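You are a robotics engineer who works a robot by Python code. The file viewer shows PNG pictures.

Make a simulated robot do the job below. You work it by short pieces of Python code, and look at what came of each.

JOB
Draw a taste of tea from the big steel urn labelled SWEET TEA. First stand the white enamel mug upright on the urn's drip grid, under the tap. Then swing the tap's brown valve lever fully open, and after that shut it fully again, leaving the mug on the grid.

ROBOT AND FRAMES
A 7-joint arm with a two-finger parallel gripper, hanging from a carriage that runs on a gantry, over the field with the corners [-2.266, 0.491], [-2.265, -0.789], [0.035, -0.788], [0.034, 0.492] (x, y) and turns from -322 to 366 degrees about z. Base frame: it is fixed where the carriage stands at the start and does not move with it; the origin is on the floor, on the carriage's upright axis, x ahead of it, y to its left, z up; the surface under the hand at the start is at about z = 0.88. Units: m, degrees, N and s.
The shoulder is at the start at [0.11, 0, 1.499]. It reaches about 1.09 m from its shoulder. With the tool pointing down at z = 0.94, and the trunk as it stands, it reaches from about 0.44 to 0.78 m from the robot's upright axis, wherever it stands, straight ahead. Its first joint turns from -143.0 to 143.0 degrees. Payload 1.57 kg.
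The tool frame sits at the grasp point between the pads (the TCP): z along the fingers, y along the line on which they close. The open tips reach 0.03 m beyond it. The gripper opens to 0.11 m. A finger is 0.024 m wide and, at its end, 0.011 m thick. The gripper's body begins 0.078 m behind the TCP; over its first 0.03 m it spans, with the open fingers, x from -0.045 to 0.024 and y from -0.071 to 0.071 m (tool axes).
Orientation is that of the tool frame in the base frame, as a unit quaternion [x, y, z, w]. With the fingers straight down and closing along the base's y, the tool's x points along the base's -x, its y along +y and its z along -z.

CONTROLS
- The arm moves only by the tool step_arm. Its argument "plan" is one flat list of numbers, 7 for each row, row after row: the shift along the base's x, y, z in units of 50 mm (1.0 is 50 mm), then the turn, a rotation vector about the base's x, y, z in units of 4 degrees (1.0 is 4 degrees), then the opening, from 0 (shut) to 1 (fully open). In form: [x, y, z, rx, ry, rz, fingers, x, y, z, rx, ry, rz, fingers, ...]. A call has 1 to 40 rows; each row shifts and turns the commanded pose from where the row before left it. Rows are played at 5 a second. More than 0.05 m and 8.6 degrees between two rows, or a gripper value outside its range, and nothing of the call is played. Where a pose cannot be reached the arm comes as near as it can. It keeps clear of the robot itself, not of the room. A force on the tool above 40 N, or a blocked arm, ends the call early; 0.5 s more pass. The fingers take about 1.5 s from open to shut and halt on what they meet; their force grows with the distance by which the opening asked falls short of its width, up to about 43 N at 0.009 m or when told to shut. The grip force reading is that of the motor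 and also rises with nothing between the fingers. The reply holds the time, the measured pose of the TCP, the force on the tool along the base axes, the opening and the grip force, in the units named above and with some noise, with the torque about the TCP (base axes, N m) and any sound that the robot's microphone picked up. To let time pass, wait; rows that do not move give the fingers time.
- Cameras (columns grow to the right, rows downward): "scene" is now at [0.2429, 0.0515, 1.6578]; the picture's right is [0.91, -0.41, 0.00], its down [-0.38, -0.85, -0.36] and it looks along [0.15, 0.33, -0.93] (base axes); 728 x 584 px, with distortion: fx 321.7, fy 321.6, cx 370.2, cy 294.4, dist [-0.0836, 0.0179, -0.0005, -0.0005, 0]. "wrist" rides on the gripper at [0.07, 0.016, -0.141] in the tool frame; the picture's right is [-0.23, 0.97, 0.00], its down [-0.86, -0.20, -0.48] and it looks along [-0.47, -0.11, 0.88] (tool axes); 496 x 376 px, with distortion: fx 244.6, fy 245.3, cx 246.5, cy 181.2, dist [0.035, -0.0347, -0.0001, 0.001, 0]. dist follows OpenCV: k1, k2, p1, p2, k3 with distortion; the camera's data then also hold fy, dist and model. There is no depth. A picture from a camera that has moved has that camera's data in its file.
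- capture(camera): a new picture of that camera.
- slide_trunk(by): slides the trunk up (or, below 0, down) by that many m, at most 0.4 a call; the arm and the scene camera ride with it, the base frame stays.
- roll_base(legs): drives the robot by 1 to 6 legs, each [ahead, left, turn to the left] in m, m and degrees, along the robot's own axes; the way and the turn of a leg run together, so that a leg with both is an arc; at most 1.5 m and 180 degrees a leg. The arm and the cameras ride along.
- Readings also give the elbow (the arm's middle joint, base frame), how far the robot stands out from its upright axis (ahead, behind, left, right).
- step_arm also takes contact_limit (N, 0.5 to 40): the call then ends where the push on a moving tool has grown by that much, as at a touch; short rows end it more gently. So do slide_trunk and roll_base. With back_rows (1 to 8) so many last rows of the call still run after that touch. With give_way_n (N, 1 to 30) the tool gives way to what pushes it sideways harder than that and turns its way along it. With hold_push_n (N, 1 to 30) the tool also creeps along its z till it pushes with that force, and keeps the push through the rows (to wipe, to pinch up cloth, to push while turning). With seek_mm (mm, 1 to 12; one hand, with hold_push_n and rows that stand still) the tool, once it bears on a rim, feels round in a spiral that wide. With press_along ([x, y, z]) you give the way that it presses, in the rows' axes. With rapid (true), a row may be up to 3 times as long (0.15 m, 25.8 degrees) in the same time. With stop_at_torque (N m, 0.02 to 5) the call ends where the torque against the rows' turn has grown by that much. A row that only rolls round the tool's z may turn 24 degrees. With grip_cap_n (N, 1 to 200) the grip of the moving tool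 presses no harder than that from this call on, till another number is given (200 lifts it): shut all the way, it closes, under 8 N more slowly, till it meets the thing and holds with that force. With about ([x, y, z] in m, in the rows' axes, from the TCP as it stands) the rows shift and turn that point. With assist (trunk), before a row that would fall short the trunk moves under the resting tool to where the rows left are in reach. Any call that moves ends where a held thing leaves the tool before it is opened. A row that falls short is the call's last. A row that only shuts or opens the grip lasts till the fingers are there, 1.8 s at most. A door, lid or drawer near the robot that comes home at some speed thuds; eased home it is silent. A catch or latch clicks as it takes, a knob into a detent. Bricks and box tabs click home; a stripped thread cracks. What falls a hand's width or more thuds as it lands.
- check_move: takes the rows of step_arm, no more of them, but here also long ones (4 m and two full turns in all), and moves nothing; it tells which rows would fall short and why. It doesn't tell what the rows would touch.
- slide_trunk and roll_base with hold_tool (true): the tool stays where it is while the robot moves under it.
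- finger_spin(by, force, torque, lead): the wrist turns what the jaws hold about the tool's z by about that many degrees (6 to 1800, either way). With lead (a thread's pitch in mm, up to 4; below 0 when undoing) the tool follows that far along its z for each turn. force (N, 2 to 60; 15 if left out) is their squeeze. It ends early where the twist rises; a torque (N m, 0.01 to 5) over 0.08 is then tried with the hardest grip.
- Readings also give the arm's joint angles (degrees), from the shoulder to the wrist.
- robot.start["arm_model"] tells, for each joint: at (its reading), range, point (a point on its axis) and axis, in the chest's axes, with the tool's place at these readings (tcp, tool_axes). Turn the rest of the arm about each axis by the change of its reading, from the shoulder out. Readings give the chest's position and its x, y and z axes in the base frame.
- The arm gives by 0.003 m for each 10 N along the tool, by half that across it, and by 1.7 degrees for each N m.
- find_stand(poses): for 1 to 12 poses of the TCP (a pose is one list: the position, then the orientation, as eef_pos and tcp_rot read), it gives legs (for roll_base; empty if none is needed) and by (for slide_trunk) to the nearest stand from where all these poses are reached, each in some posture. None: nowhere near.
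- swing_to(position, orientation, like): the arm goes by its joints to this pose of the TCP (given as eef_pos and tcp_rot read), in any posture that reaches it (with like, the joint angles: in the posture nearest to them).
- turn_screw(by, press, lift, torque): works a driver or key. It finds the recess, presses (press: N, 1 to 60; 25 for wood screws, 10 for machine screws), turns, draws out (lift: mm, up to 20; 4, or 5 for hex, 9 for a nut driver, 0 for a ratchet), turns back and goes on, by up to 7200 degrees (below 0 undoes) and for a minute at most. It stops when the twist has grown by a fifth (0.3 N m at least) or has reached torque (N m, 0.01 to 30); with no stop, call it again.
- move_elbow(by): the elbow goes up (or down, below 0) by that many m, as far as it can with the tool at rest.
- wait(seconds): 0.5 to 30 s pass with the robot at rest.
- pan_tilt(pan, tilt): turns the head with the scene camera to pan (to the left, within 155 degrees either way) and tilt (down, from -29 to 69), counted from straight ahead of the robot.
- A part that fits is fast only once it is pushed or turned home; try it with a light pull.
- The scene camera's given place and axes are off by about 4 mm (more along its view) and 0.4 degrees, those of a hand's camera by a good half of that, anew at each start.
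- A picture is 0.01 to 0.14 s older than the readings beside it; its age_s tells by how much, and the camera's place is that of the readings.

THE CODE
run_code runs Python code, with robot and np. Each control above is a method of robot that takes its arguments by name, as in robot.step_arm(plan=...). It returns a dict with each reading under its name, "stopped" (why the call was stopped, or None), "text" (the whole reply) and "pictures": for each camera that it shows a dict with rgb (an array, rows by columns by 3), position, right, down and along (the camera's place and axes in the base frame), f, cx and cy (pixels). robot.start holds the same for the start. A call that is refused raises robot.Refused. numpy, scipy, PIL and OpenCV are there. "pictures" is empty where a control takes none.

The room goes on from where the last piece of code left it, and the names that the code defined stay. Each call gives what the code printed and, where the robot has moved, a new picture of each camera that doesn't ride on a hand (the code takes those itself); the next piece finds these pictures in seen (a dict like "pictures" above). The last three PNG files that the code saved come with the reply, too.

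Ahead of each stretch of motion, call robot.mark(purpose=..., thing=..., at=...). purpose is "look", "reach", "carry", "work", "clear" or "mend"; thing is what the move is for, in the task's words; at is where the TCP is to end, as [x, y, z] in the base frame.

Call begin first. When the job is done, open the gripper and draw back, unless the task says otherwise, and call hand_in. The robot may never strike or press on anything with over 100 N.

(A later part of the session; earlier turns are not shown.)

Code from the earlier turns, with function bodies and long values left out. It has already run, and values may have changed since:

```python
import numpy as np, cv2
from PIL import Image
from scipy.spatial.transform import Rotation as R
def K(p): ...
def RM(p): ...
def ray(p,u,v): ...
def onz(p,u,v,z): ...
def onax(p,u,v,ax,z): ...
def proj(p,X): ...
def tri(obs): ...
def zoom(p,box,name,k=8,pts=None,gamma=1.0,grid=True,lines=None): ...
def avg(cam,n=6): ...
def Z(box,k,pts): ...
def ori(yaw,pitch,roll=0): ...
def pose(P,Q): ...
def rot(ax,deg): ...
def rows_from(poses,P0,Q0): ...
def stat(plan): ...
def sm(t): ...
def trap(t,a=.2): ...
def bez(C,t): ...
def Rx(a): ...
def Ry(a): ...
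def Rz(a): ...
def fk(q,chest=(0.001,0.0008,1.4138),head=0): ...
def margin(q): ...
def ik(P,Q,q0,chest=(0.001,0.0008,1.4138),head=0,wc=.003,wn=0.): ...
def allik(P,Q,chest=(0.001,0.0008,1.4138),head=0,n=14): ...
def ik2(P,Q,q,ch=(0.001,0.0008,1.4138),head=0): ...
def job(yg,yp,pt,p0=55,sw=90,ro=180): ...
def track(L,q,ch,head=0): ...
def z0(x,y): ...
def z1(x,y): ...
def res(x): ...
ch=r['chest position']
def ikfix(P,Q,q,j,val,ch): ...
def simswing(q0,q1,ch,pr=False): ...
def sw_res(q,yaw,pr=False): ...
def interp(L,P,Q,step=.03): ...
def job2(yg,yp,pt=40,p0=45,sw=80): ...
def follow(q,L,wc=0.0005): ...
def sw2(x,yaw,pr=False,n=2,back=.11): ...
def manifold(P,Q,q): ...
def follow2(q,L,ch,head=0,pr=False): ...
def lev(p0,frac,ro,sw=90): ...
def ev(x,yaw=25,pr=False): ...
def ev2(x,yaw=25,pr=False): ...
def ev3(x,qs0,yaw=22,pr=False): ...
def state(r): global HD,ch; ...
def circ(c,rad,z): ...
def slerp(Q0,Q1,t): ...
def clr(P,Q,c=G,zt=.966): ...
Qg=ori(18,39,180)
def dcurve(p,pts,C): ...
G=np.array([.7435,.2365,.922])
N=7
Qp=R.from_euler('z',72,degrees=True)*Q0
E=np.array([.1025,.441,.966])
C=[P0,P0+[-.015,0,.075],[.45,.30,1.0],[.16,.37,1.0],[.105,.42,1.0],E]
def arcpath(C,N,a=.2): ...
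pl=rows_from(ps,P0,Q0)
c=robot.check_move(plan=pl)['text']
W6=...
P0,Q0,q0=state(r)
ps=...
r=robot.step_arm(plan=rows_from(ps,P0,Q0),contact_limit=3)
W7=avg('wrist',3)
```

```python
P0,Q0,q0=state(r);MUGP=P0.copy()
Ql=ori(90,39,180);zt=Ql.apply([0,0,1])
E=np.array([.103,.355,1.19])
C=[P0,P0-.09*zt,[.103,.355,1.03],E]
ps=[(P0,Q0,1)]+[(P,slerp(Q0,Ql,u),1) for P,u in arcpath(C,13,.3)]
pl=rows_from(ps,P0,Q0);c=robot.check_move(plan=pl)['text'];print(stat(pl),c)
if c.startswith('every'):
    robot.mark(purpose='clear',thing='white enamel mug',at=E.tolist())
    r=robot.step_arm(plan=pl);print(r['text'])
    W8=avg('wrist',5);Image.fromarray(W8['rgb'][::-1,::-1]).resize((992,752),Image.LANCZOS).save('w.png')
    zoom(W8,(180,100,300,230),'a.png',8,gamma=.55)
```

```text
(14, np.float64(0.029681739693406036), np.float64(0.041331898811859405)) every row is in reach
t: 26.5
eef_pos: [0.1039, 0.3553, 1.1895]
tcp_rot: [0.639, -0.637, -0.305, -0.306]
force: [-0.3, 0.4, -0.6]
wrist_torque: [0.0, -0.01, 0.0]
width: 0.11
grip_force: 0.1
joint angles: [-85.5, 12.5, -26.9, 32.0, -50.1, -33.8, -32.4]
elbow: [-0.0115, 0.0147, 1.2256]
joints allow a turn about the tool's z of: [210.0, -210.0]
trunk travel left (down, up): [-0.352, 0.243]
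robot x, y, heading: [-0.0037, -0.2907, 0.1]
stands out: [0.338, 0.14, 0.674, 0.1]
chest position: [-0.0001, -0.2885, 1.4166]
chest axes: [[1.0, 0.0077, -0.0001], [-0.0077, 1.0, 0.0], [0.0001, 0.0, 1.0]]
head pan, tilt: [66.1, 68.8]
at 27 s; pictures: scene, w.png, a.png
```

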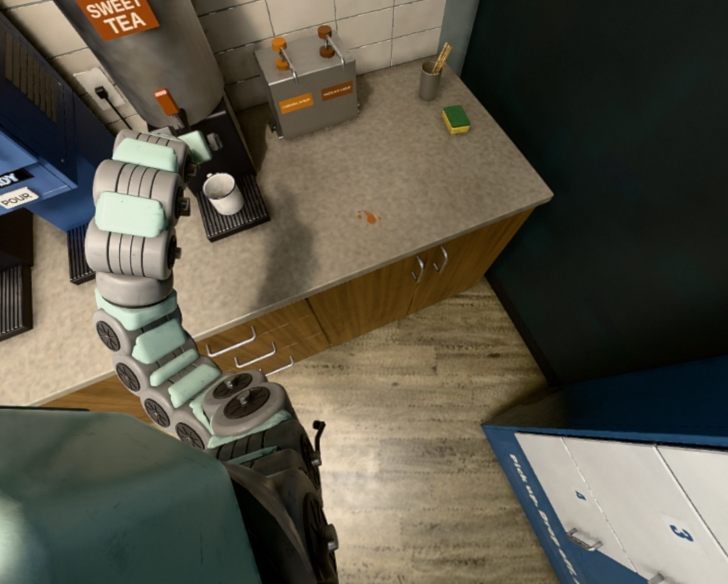

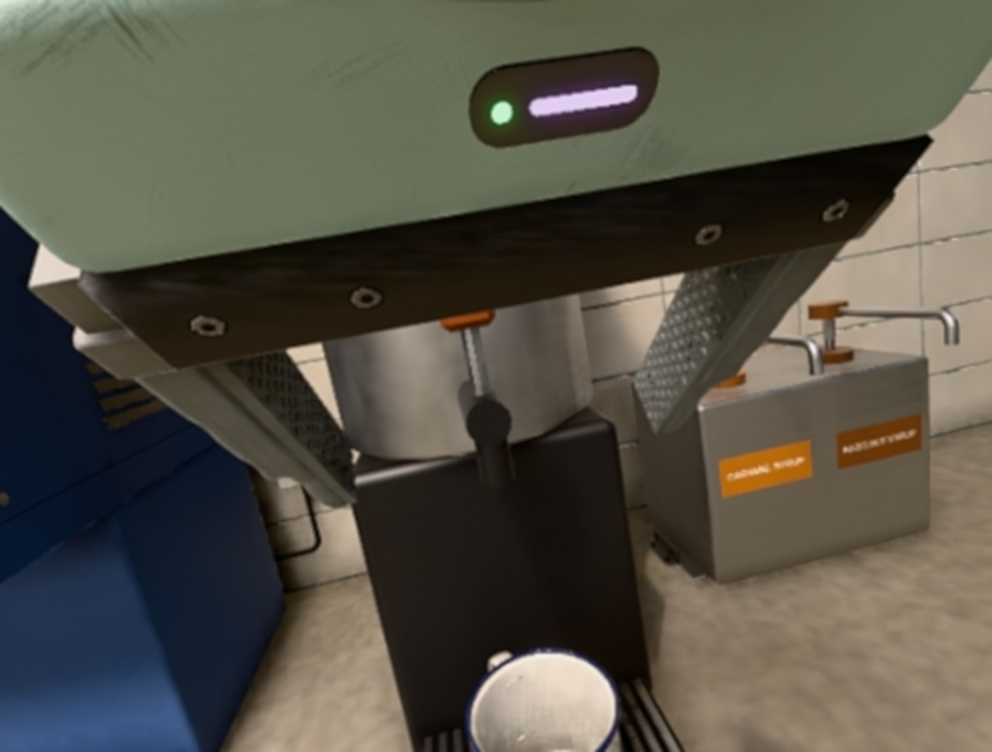

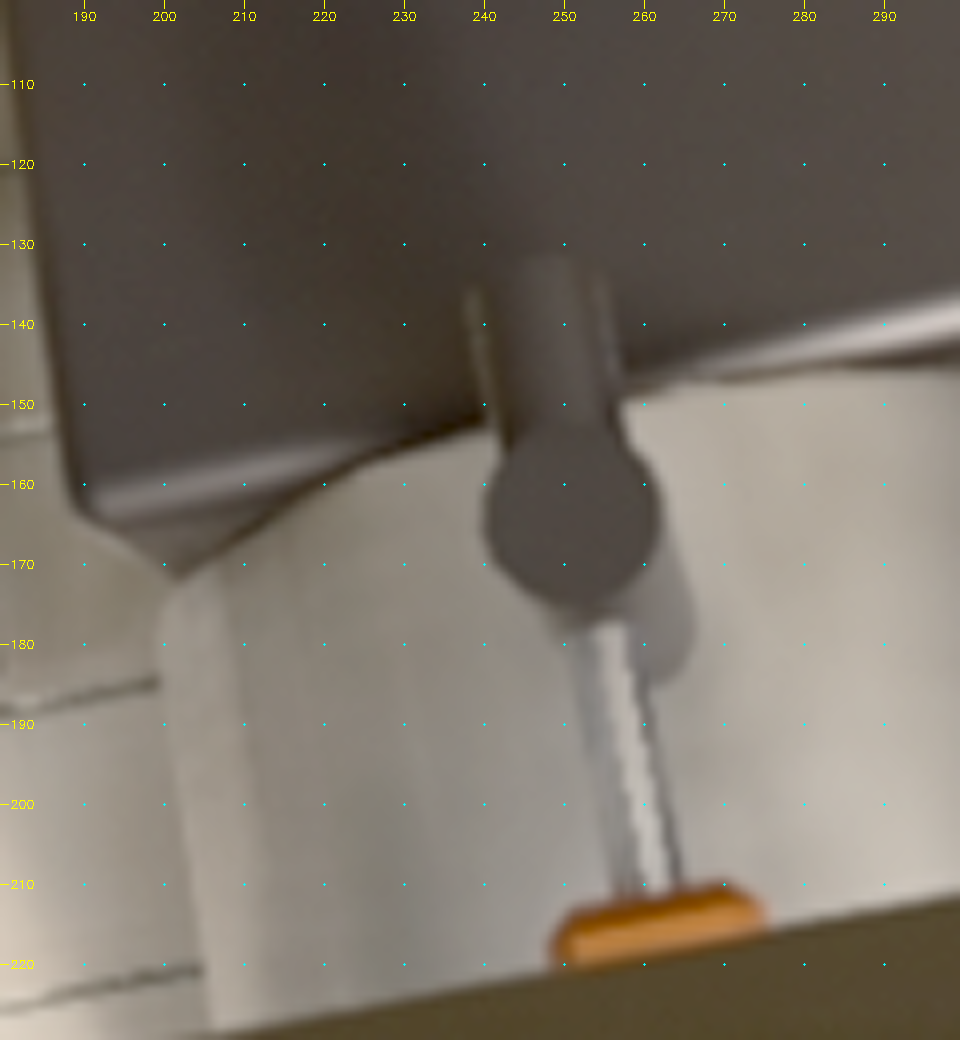

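```python
P0,Q0,q0=state(r)
def z8(x,y): return (W8,)+Z((180,100),8,[(x,y)])[0]
print('stem end',tri([z0(406,432),z1(373,400),z8(600,625)]))
print('paddle bottom',tri([z0(352,370),z1(318,320),z8(648,892)]))
print('spout',tri([z0(478,520),z1(440,513),z8(535,265)]))
for n,a,y in (('cap c',(572,514),.431),('capL',(483,525),.431),('capR',(661,500),.431),('stem end',(600,625),.4405),('pad bot',(648,892),.4445),('padL',(551,950),.44),('padR',(766,918),.44),('stemL',(613,890),.4445),('stemR',(683,880),.4445),('spoutL',(466,292),.4445),('spoutR',(606,270),.4445),('pedtop',(250,468),.532)):
    print(n,onax(*z8(*a),1,y))
zoom(W8,(160,0,300,80),'a.png',7,lines=[proj(W8,circ(MUGP,.0435,.9885))])
PIV=np.array([.1035,.4445,1.175])
def arc(a,p0,rad=.062,piv=None):
    Ra=R.from_euler('x',a,degrees=True);return (PIV if piv is None else piv)+Ra.apply([0,0,rad]),Ra*ori(90,p0,180)
for p0 in (39,45,50,55):
    ps=[arc(a,p0)+(.5,) for a in list(range(0,101,10))+list(range(90,-1,-10))]
    print(p0,robot.check_move(plan=rows_from(ps,P0,Q0))['text'])
    q=q0
    for a in range(0,101,10):
        q,e=ik2(*arc(a,p0),q,ch,HD)
        if a in(0,70,90): print('    ',a,q.round(),round(e,3),fk(q,ch,HD)[2][8:14,1:].round(2).tolist())
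```

```text
stem end (array([0.1033, 0.4517, 1.175 ]), [0.0017, 0.0023, 0.0035])
paddle bottom (array([0.1031, 0.4499, 1.2101]), [0.0012, 0.0029, 0.0038])
spout (array([0.103 , 0.4489, 1.1258]), [0.0012, 0.0021, 0.0033])
cap c [0.1056 0.431  1.163 ]
capL [0.1165 0.431  1.1621]
capR [0.0947 0.431  1.1636]
stem end [0.1054 0.4405 1.1753]
pad bot [0.106  0.4445 1.2086]
padL [0.1186 0.44   1.2136]
padR [0.0923 0.44   1.2146]
stemL [0.1103 0.4445 1.2076]
stemR [0.1015 0.4445 1.208 ]
spoutL [0.115  0.4445 1.127 ]
spoutR [0.0963 0.4445 1.1283]
pedtop [0.1688 0.532  1.1158]
39 every row is in reach
     0 [-76.  18. -21.  25. -32. -34. -14.] 0.0 [[0.09, 1.25], [0.12, 1.31], [0.14, 1.36], [0.2, 1.39], [0.26, 1.38], [0.31, 1.35]]
     70 [-80.   5.  -9.  21. -36.   7.  22.] 0.0 [[-0.06, 1.01], [0.01, 1.02], [0.07, 1.03], [0.13, 1.05], [0.19, 1.08], [0.24, 1.11]]
     90 [-69.  10. -11.   9. -21.  24.   1.] 0.0 [[-0.0, 1.01], [0.06, 0.98], [0.11, 0.96], [0.18, 0.96], [0.24, 0.99], [0.27, 1.04]]
45 every row is in reach
     0 [-73.  19. -21.  23. -31. -36. -11.] 0.0 [[0.1, 1.28], [0.13, 1.33], [0.16, 1.38], [0.22, 1.41], [0.28, 1.4], [0.32, 1.36]]
     70 [-89.   5.  -1.  24.  -5.   2.   3.] 0.0 [[-0.06, 1.01], [-0.0, 1.03], [0.05, 1.05], [0.12, 1.07], [0.18, 1.1], [0.23, 1.12]]
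     90 [-70.   8. -12.  13. -27.  19.   6.] 0.0 [[-0.03, 1.0], [0.04, 0.99], [0.09, 0.97], [0.16, 0.98], [0.22, 1.01], [0.26, 1.05]]
50 every row is in reach
     0 [-71.  21. -21.  22. -29. -37.  -7.] 0.0 [[0.11, 1.3], [0.14, 1.35], [0.17, 1.4], [0.23, 1.43], [0.29, 1.42], [0.33, 1.37]]
     70 [-87.   4.  -3.  25.  32.  -2. -38.] 0.0 [[-0.07, 1.02], [-0.01, 1.04], [0.05, 1.07], [0.11, 1.09], [0.17, 1.12], [0.22, 1.14]]
     90 [-71.   6. -12.  16. -31.  16.  10.] 0.0 [[-0.04, 1.0], [0.02, 0.99], [0.08, 0.99], [0.14, 1.0], [0.2, 1.03], [0.25, 1.06]]
55 every row is in reach
     0 [-68.  23. -21.  20. -25. -38.  -3.] 0.0 [[0.12, 1.32], [0.16, 1.37], [0.19, 1.42], [0.25, 1.45], [0.31, 1.43], [0.35, 1.38]]
     70 [-82.   4. -11.  27.  26.  -6. -45.] 0.0 [[-0.07, 1.03], [-0.01, 1.06], [0.04, 1.09], [0.1, 1.11], [0.16, 1.14], [0.22, 1.15]]
     90 [-74.   5. -12.  18. -35.  12.  16.] 0.0 [[-0.05, 1.0], [0.01, 1.0], [0.07, 1.0], [0.13, 1.02], [0.19, 1.04], [0.24, 1.08]]
at 27 s; pictures: scene, a.png
```

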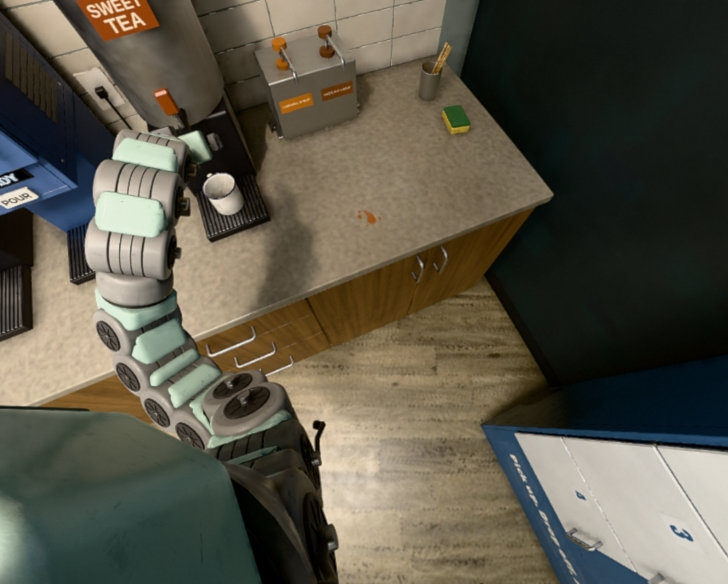

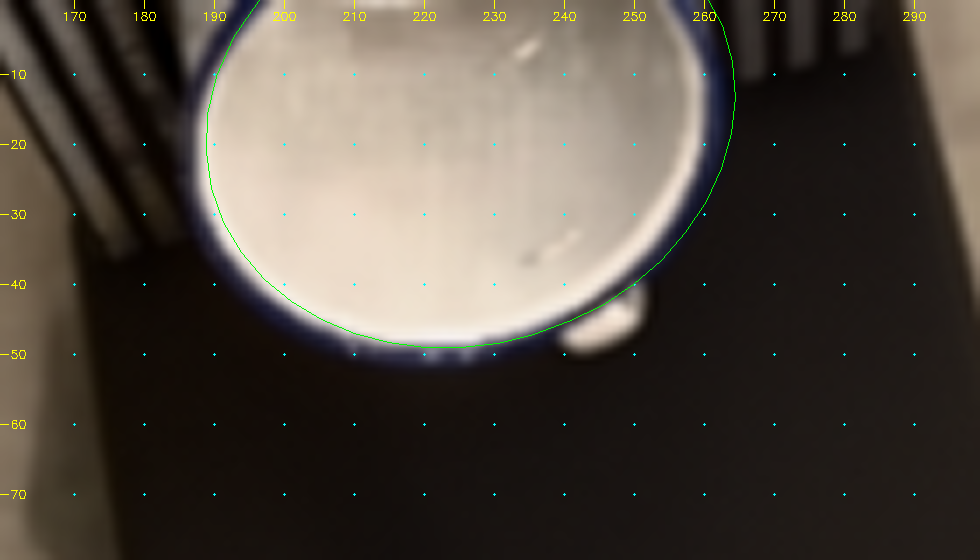

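```python
PIV=np.array([.1033,.4445,1.175])
E,Qe=arc(0,48,.061);N=8
ps=[(P,slerp(Q0,Qe,u),float(1-.5*min(1,u*1.3))) for P,u in arcpath([P0,[.1035,.375,1.236],E],N,.3)]
pl=rows_from(ps,P0,Q0);c=robot.check_move(plan=pl)['text'];print(stat(pl),c)
if c.startswith('every'):
    robot.mark(purpose='reach',thing="tap's brown valve lever",at=E.tolist())
    r=robot.step_arm(plan=pl);print(r['text'])
    W9=avg('wrist',5);Image.fromarray(W9['rgb'][::-1,::-1]).resize((992,752),Image.LANCZOS).save('w.png')
    zoom(W9,(170,20,320,230),'a.png',6,gamma=.55)
```

```text
(8, np.float64(0.01911520558782902), np.float64(1.6385220301708077)) every row is in reach
t: 28.9
eef_pos: [0.1045, 0.4444, 1.2338]
tcp_rot: [0.662, -0.659, -0.252, -0.252]
force: [-0.2, 0.4, 0.5]
wrist_torque: [-0.03, 0.01, -0.01]
width: 0.0559
grip_force: 0.0
joint angles: [-63.5, 20.2, -28.6, 20.5, -37.4, -34.9, -8.5]
elbow: [0.0691, 0.0974, 1.2967]
joints allow a turn about the tool's z of: [180.0, -160.0]
trunk travel left (down, up): [-0.352, 0.243]
robot x, y, heading: [-0.0037, -0.2907, 0.1]
stands out: [0.338, 0.14, 0.761, 0.102]
chest position: [0.0018, -0.2877, 1.4154]
chest axes: [[1.0, 0.0077, 0.0], [-0.0077, 1.0, 0.0], [0.0, 0.0, 1.0]]
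head pan, tilt: [66.1, 68.8]
at 29 s; pictures: scene, w.png, a.png
```

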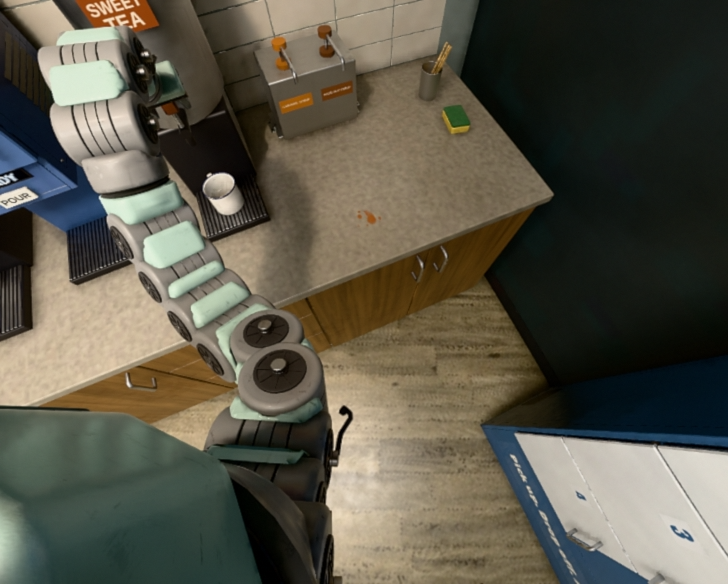

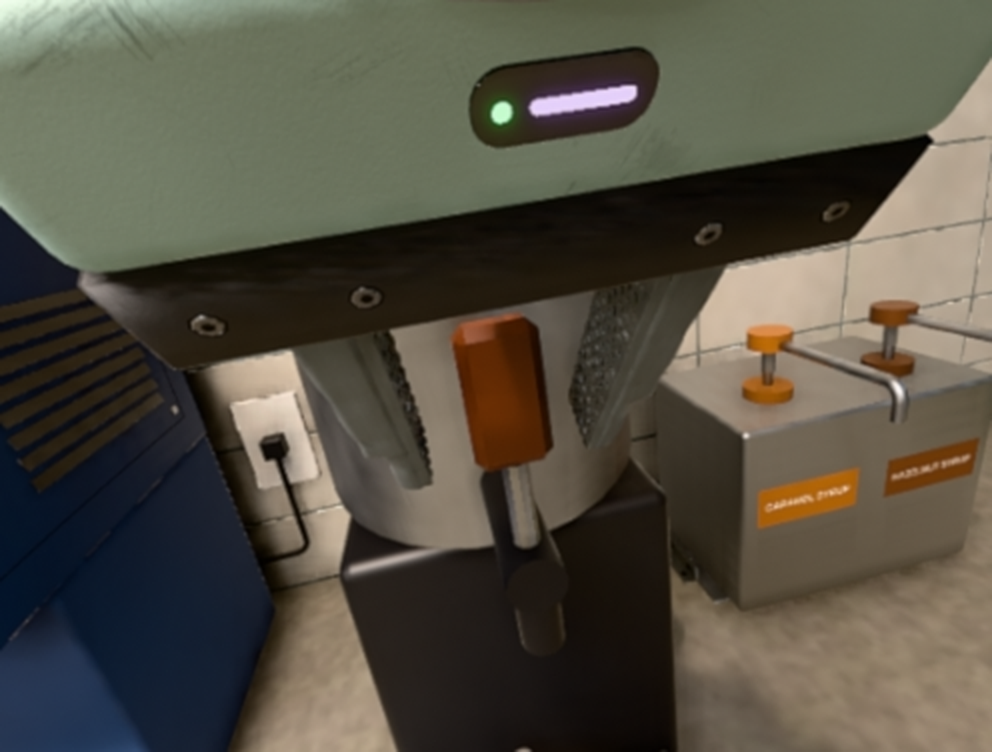

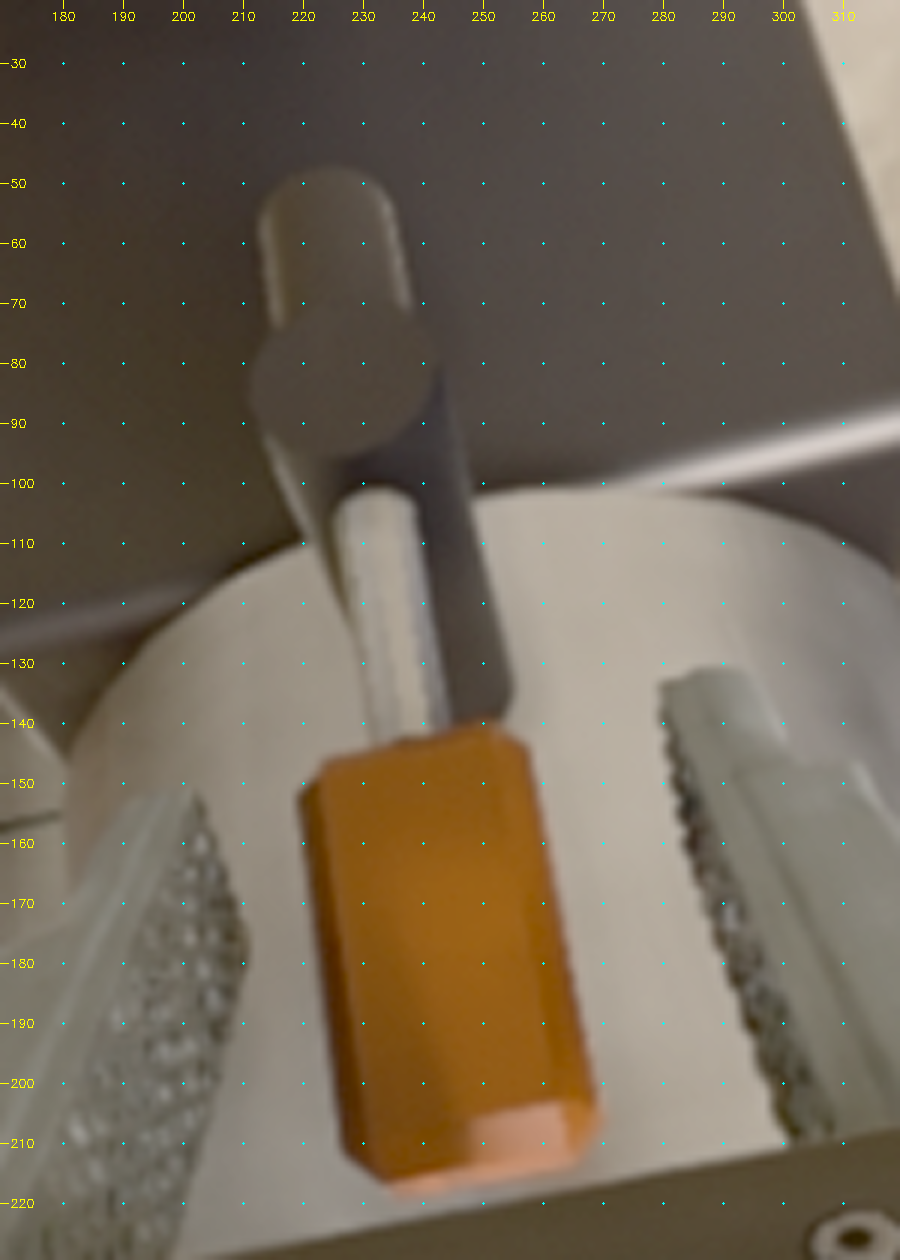

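```python
P0,Q0,q0=state(r)
def z9(x,y): return (W9,)+Z((170,20),6,[(x,y)])[0]
for n,a,b in (('cap',(572,514),(342,380)),('stem front',(600,621),(372,485)),('spout front',(533,254),(323,166)),('pad bottom front',(648,892),(408,738)),('padL',(551,948),(298,798)),('padR',(766,912),(528,750))):
    print(n,tri([z8(*a),z9(*b)]))
print('ped',tri([(W8,495-(360/2-.5),375-(484/2-.5)),(W9,495-(347/2-.5),375-(570/2-.5))]))
for n,a in (('topL',(342,1153)),('topR',(602,1110)),('top',(485,1183))): print(n,onax(*z9(*a),1,.443))
w2=.0559/2
tips=[proj(W9,P0+Q0.apply([[.012,y,-.02],[.012,y,.03],[-.012,y,.03],[-.012,y,-.02]])) for y in(-w2,w2)]
zoom(W9,(170,90,320,230),'a.png',6,gamma=.55,lines=tips,pts=proj(W9,P0))
S9=avg('scene',5);zoom(S9,(140,70,260,230),'b.png',7,gamma=.55)
```

```text
cap (array([0.1064, 0.4432, 1.1598]), [0.0001, 0.0001])
stem front (array([0.1054, 0.4465, 1.1735]), [0.0004, 0.0004])
spout front (array([0.105 , 0.444 , 1.1241]), [0.0003, 0.0003])
pad bottom front (array([0.1059, 0.4474, 1.2084]), [0.0003, 0.0003])
padL (array([0.1194, 0.4473, 1.213 ]), [0.0001, 0.0001])
padR (array([0.0922, 0.4467, 1.2136]), [0.0001, 0.0001])
ped (array([0.0132, 0.5468, 1.1092]), [0.0024, 0.0024])
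topL [0.1184 0.443  1.2563]
topR [0.0913 0.443  1.257 ]
top [0.1042 0.443  1.2621]
at 29 s; pictures: a.png, b.png
```

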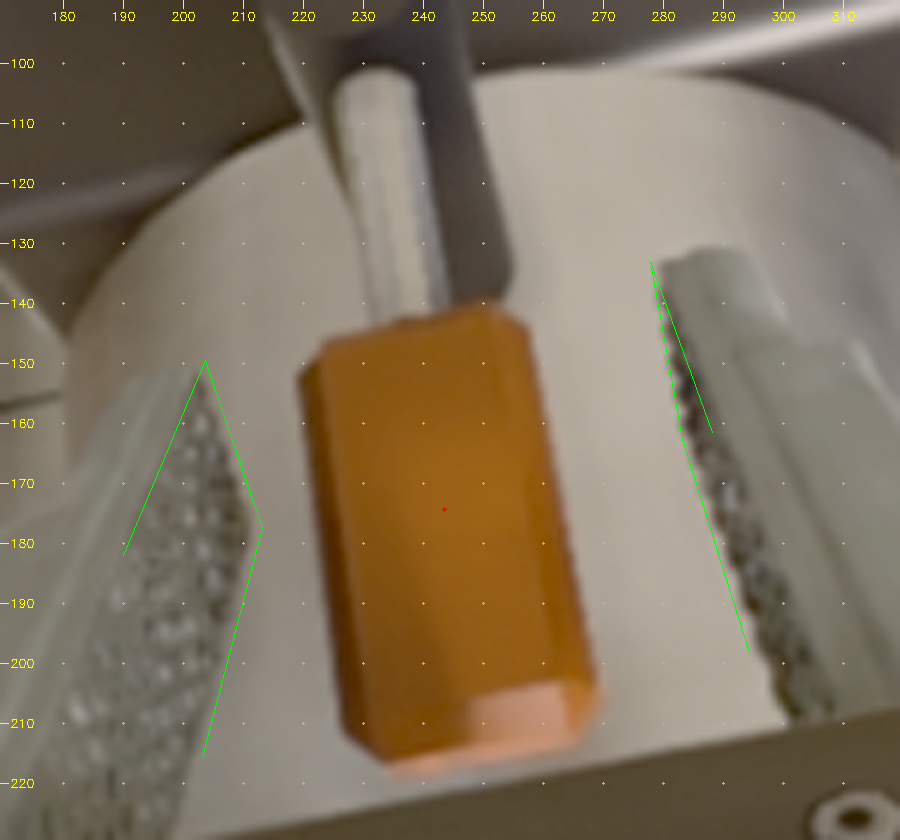

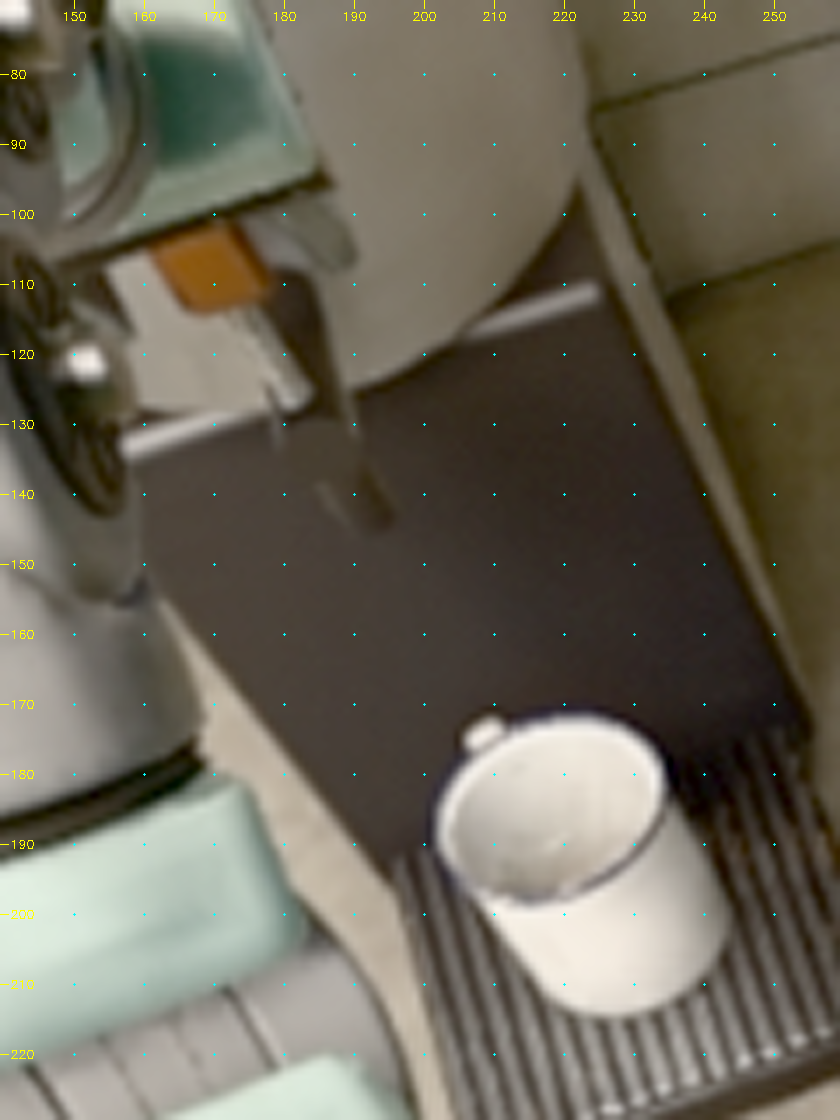

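```python
E=np.array([.1044,.4497,1.2345])
ps=[((P0+E)/2,Q0,.42),(E,Q0,.34),(E,Q0,0)]
robot.mark(purpose='reach',thing="tap's brown valve lever",at=E.tolist())
r=robot.step_arm(plan=rows_from(ps,P0,Q0),grip_cap_n=18);print(r['text'])
W10=avg('wrist',5);zoom(W10,(170,20,320,230),'a.png',6,gamma=.55)
```

```text
t: 30.8
eef_pos: [0.1035, 0.449, 1.2359]
tcp_rot: [0.662, -0.661, -0.25, -0.251]
force: [2.4, -0.6, 1.2]
wrist_torque: [-0.12, 0.17, 0.04]
width: 0.0279
grip_force: 16.3
joint angles: [-62.5, 20.7, -28.3, 19.9, -35.5, -34.7, -6.7]
elbow: [0.0789, 0.102, 1.3013]
joints allow a turn about the tool's z of: [180.0, -170.0]
trunk travel left (down, up): [-0.352, 0.243]
robot x, y, heading: [-0.0037, -0.2907, 0.1]
stands out: [0.338, 0.14, 0.766, 0.102]
chest position: [0.002, -0.2878, 1.4155]
chest axes: [[1.0, 0.0076, 0.0003], [-0.0076, 1.0, 0.0], [-0.0003, 0.0, 1.0]]
head pan, tilt: [66.1, 68.8]
at 31 s; pictures: scene, a.png
```

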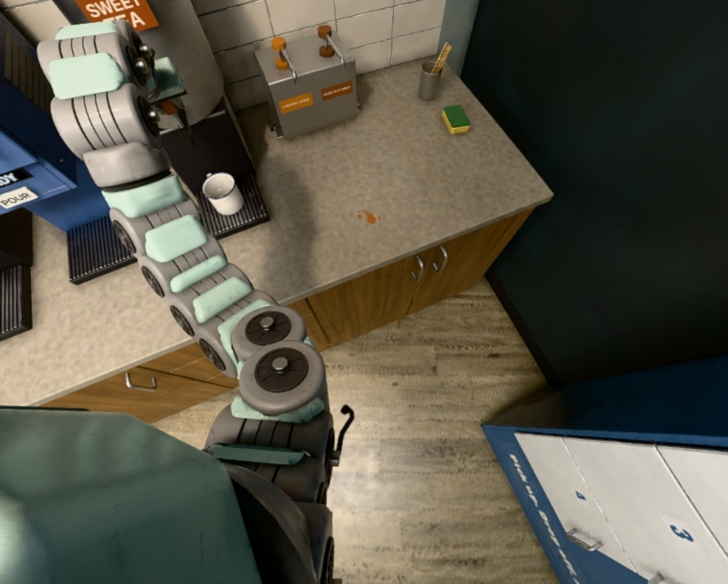

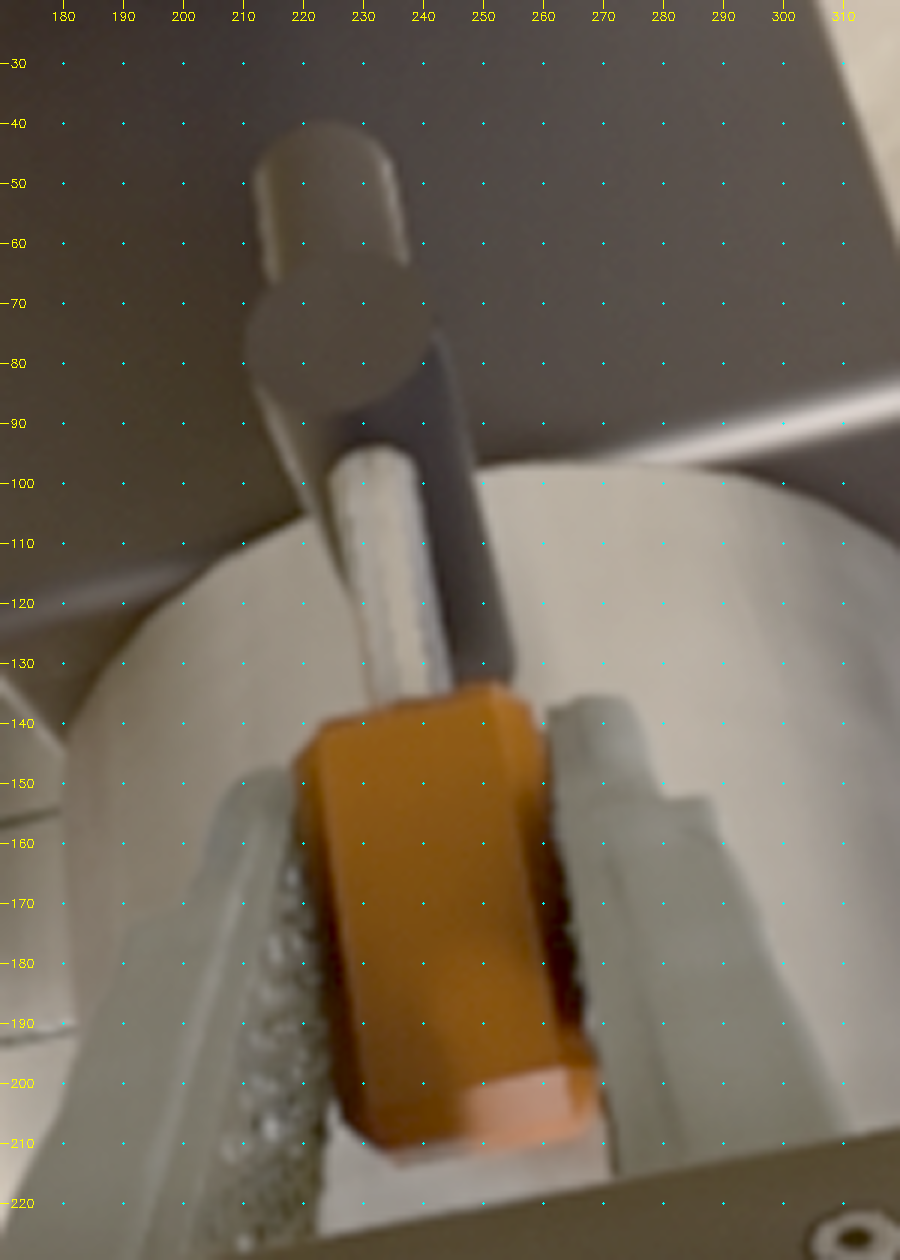

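```python
PL0,QL0,q0=state(r);PIV=np.array([PL0[0],.450,1.171])
def arcp(a,piv=None):
    piv=PIV if piv is None else piv;Ra=R.from_euler('x',a,degrees=True);return piv+Ra.apply(PL0-piv),Ra*QL0,0
def ang(r): return float(np.degrees((R.from_quat(r['tcp_rot'])*QL0.inv()).as_rotvec()[0]))
def rep(r):
    a=ang(r);F=R.from_euler('x',-a,degrees=True).apply(r['force'])
    print('t',r['t'],'ang',round(a,1),'pos',r['eef_pos'],'F lat,tan,rad',F.round(1),'T',r['wrist_torque'],'w',r['width'],r['grip_force'],r['stopped'],[l for l in r['text'].split('\n') if 'sound' in l or 'heard' in l]);return a,F
robot.mark(purpose='work',thing="tap's brown valve lever",at=arcp(80)[0].tolist())
r=robot.step_arm(plan=rows_from([arcp(a) for a in (2,5,9,13,17,20)],PL0,QL0),contact_limit=12)
W11=robot.capture(camera='wrist')['pictures']['wrist']
print(r['text']);rep(r)
zoom(W11,(170,20,320,230),'a.png',6,gamma=.55)
Image.fromarray(W11['rgb'][::-1,::-1]).resize((992,752),Image.LANCZOS).save('w.png')
```

```text
t: 32.5
eef_pos: [0.1053, 0.4278, 1.2311]
tcp_rot: [0.607, -0.605, -0.364, -0.364]
force: [1.6, 3.2, 0.5]
wrist_torque: [0.09, 0.08, 0.16]
width: 0.0279
grip_force: 16.3
joint angles: [-75.5, 13.2, -28.9, 27.6, -41.0, -28.0, -26.0]
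elbow: [0.0129, 0.0389, 1.2253]
joints allow a turn about the tool's z of: [200.0, -200.0]
trunk travel left (down, up): [-0.352, 0.243]
robot x, y, heading: [-0.0037, -0.2906, 0.1]
stands out: [0.338, 0.14, 0.747, 0.1]
chest position: [0.0018, -0.2875, 1.4154]
chest axes: [[1.0, 0.0077, 0.0], [-0.0077, 1.0, 0.0002], [0.0, -0.0002, 1.0]]
head pan, tilt: [66.1, 68.8]
t 32.5 ang 20.5 pos [0.1053, 0.4278, 1.2311] F lat,tan,rad [ 1.6  3.2 -0.7] T [0.09, 0.08, 0.16] w 0.0279 16.3 None []
at 33 s; pictures: scene, a.png, w.png
```

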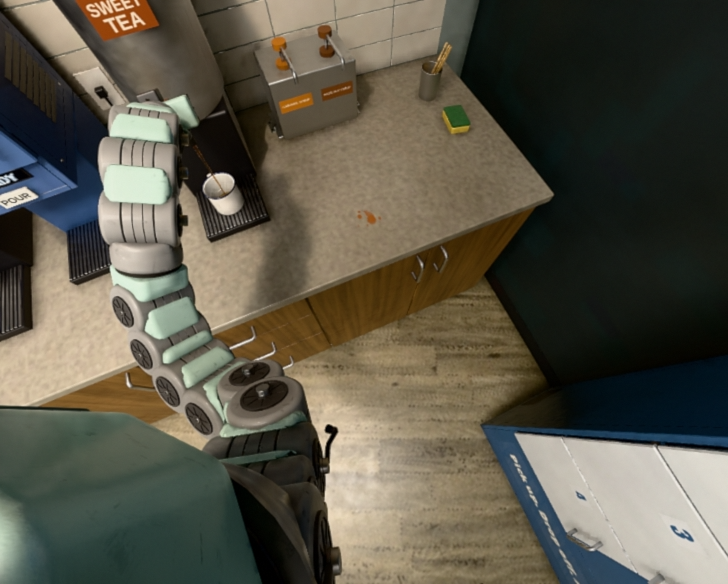

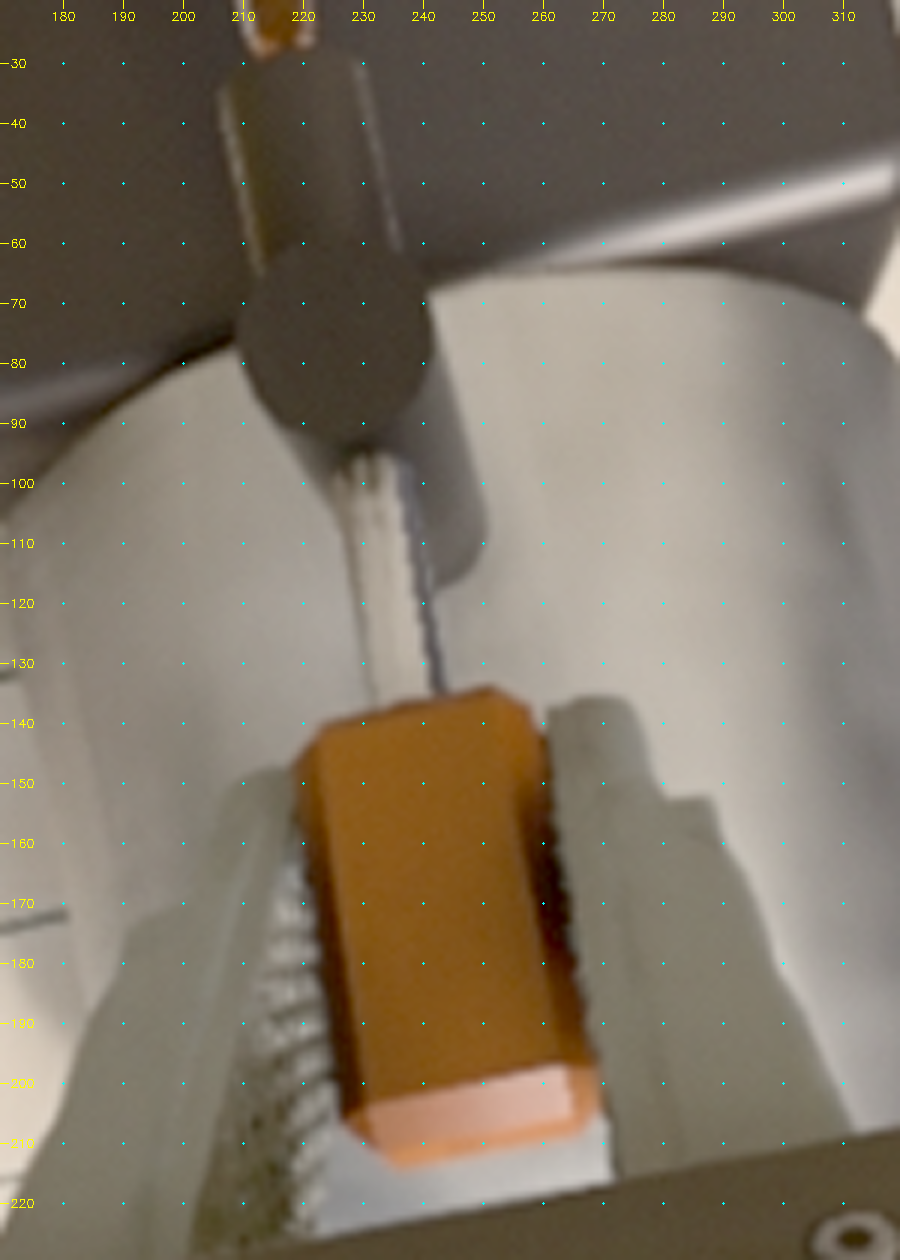

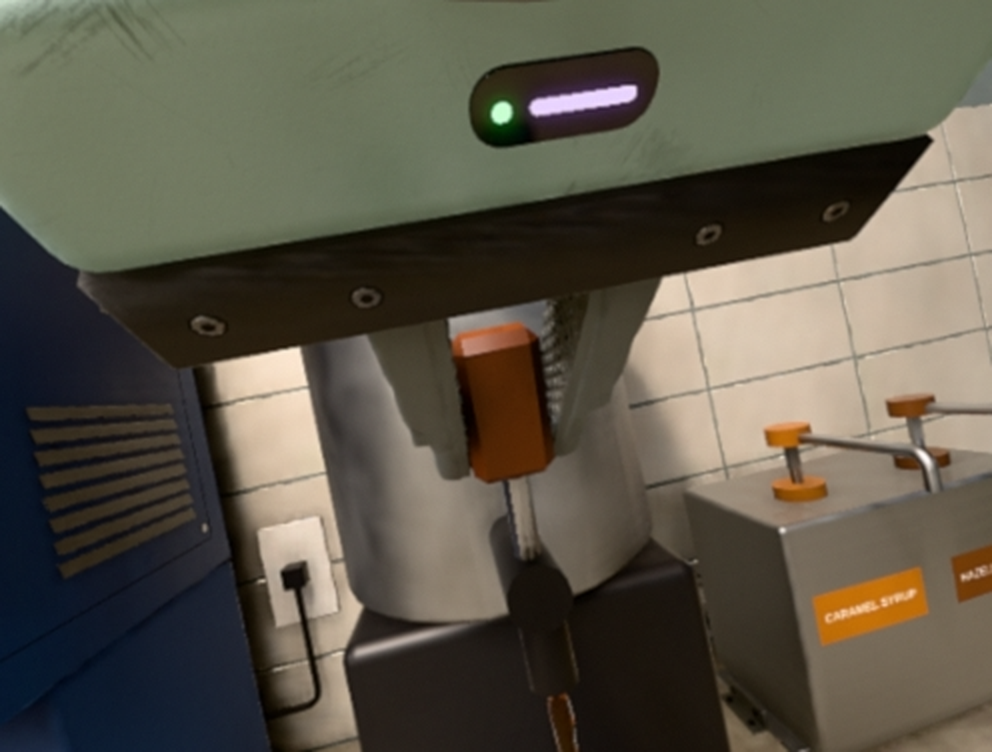

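```python
robot.mark(purpose='work',thing="tap's brown valve lever",at=arcp(80)[0].tolist())
a0=20.;log=[];off=np.zeros(3)
for k in range(3):
    As=list(np.arange(a0+4.3,104,4.3));Pa,Qa,_=arcp(a0)
    r=robot.step_arm(plan=rows_from([arcp(a) for a in As],Pa-off,Qa),contact_limit=13 if k==0 else 10);log.append(r)
    a0,F=rep(r)
    if r['stopped'] is None or np.hypot(F[0],F[2])<8 or a0>95: break
    off=R.from_euler('x',a0,degrees=True).apply([F[0]/6500,0,F[2]/4000])
ROPEN=r;aopen=a0
robot.mark(purpose='work',thing="tap's brown valve lever",at=PL0.tolist())
Pm=np.array(r['eef_pos']);Pa,Qa,_=arcp(a0);d=Pm-Pa
n=int(np.ceil((a0-6)/8.3));As=list(np.linspace(a0,6,n+1)[1:])+[2.5]
ps=[(arcp(a)[0]+d*(a-2.5)/(a0-2.5)*[0,1,1]+d*[1,0,0],arcp(a)[1],0) for a in As]
r=robot.step_arm(plan=rows_from(ps,Pm,Qa));a1,F=rep(r)
Pa,Qa,_=arcp(a1)
r=robot.step_arm(plan=rows_from([arcp(a) for a in np.linspace(a1,-4,max(7,int((a1+4)/4)+2))[1:]],Pa,Qa),contact_limit=7);rep(r)
W12=robot.capture(camera='wrist')['pictures']['wrist']
print(ROPEN['text']);print(r['text']);print(ROPEN['pictures'].keys())
zoom(W12,(170,20,320,230),'a.png',6,gamma=.55)
S12=avg('scene',3);zoom(S12,(140,70,260,230),'b.png',7,gamma=.7)
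for k,p in ROPEN['pictures'].items(): Image.fromarray(p['rgb']).save('open_%s.png'%k)
```

```text
t 34.7 ang 44.4 pos [0.1038, 0.4098, 1.2198] F lat,tan,rad [ 1.3  3.6 -2.2] T [0.16, -0.15, -0.08] w 0.0279 15.9 stopped in row 7: the force on the tool changed by as much as was asked; the commanded pose now lies on the row's line, as far along as the tool got []
t 36.2 ang 2.5 pos [0.1032, 0.4444, 1.2357] F lat,tan,rad [1.1 2.4 1.4] T [0.12, 0.19, 0.0] w 0.0279 16.7 None []
t 38.0 ang -3.2 pos [0.1051, 0.4476, 1.2363] F lat,tan,rad [ 0.3 -1.7  1.7] T [-0.1, 0.06, 0.1] w 0.0279 16.1 stopped in row 6: the force on the tool changed by as much as was asked; the commanded pose now lies on the row's line, as far along as the tool got []
t: 34.7
eef_pos: [0.1038, 0.4098, 1.2198]
tcp_rot: [0.518, -0.517, -0.483, -0.481]
force: [1.3, 4.1, 1.0]
wrist_torque: [0.16, -0.15, -0.08]
width: 0.0279
grip_force: 15.9
joint angles: [-78.3, 6.5, -26.9, 29.4, -14.8, -17.3, -40.6]
elbow: [0.0027, -0.0213, 1.1316]
joints allow a turn about the tool's z of: [220.0, -220.0]
trunk travel left (down, up): [-0.352, 0.243]
robot x, y, heading: [-0.0038, -0.2907, 0.1]
stands out: [0.338, 0.14, 0.728, 0.1]
chest position: [0.0008, -0.2894, 1.4137]
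chest axes: [[1.0, 0.0078, 0.0001], [-0.0078, 1.0, 0.0005], [-0.0001, -0.0005, 1.0]]
head pan, tilt: [66.1, 68.8]
stopped in row 7: the force on the tool changed by as much as was asked; the commanded pose now lies on the row's line, as far along as the tool got
t: 38.0
eef_pos: [0.1051, 0.4476, 1.2363]
tcp_rot: [-0.668, 0.668, 0.232, 0.232]
force: [0.3, -1.6, 1.8]
wrist_torque: [-0.1, 0.06, 0.1]
width: 0.0279
grip_force: 16.1
joint angles: [-64.2, 21.8, -25.8, 19.6, -31.2, -36.2, -4.8]
elbow: [0.0854, 0.1116, 1.3081]
joints allow a turn about the tool's z of: [170.0, -170.0]
trunk travel left (down, up): [-0.352, 0.243]
robot x, y, heading: [-0.0037, -0.2906, 0.1]
stands out: [0.338, 0.14, 0.763, 0.101]
chest position: [-0.0001, -0.2882, 1.4149]
chest axes: [[1.0, 0.0077, 0.0], [-0.0077, 1.0, -0.0001], [0.0, 0.0001, 1.0]]
head pan, tilt: [66.1, 68.8]
stopped in row 6: the force on the tool changed by as much as was asked; the commanded pose now lies on the row's line, as far along as the tool got
dict_keys([])
at 38 s; pictures: scene, a.png, b.png
```

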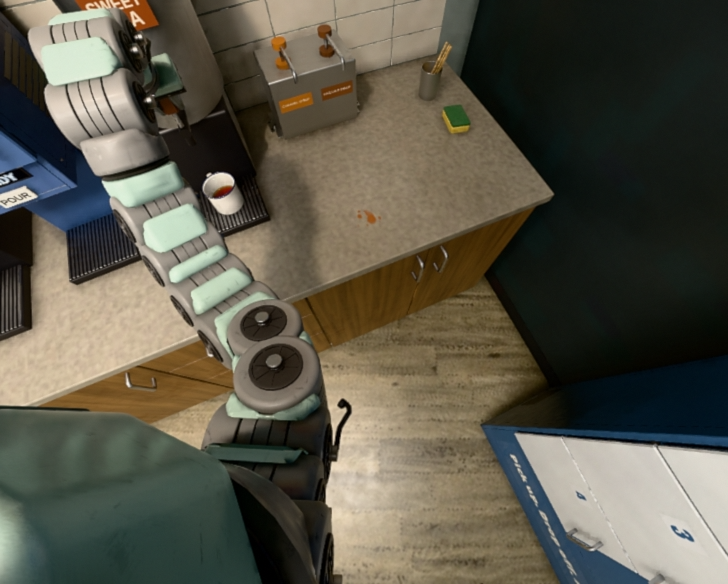

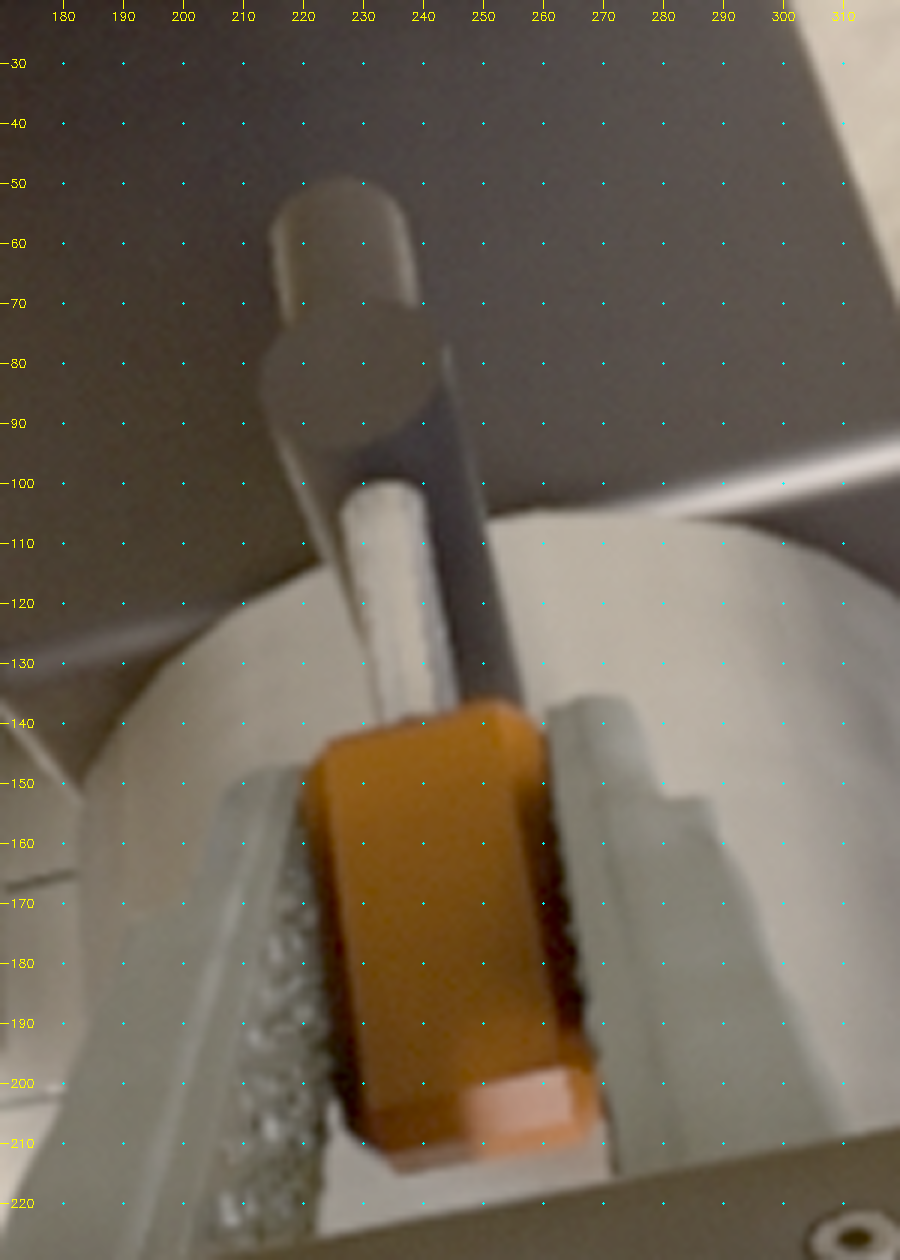

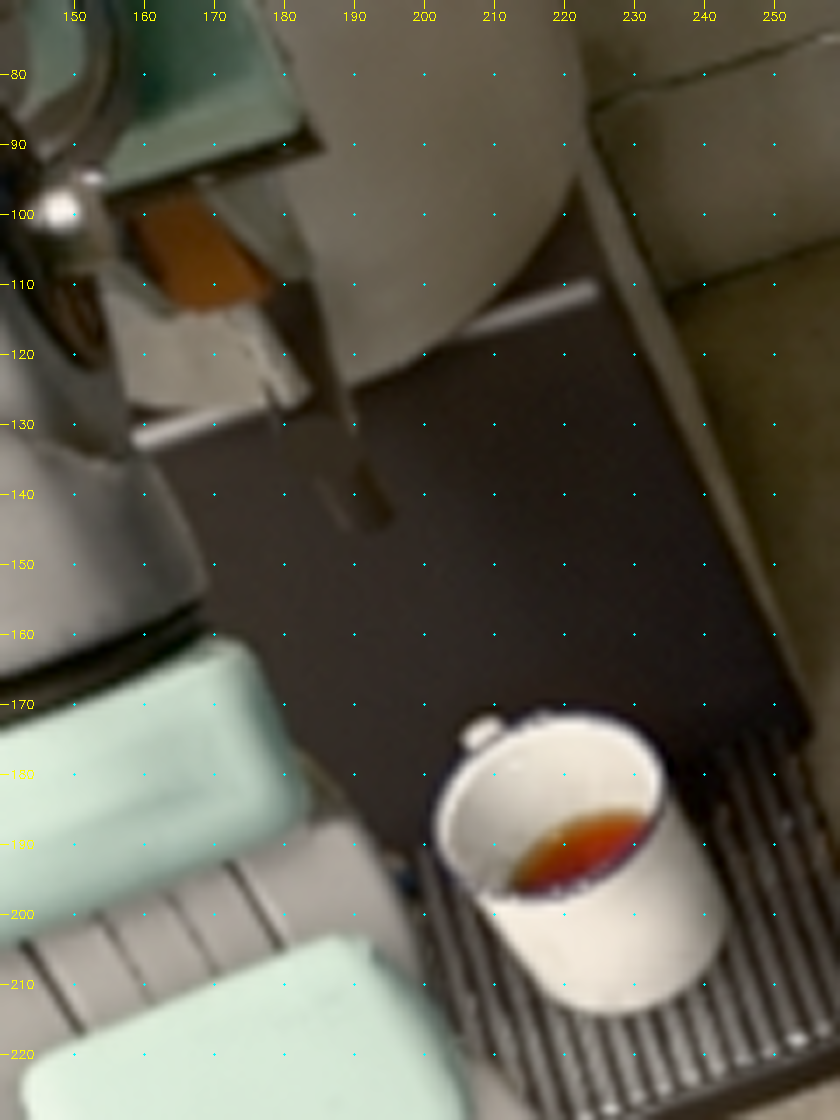

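```python
robot.mark(purpose='work',thing="tap's brown valve lever",at=[.104,.4495,1.236])
r=robot.step_arm(plan=[0,.0018/.05,0,0,0,0,0]);rep(r)
W13=avg('wrist',4);S13=avg('scene',6)
def crop(p,b,k):
    a=p['rgb'][b[1]:b[3],b[0]:b[2]];return cv2.resize((255*(a/255.)**.6).astype(np.uint8),None,fx=k,fy=k,interpolation=cv2.INTER_CUBIC)
Image.fromarray(np.hstack([crop(p,(200,30,290,220),5) for p in (W10,W12,W13)])).save('a.png')
Image.fromarray(np.hstack([crop(p,(150,95,195,135),10) for p in (S9,S12,S13)])).save('b.png')
```

```text
t 38.7 ang -3.3 pos [0.1036, 0.4478, 1.2356] F lat,tan,rad [ 1.3 -4.6  2.8] T [-0.12, -0.11, 0.09] w 0.0279 16.7 None []
at 39 s; pictures: scene, a.png, b.png
```

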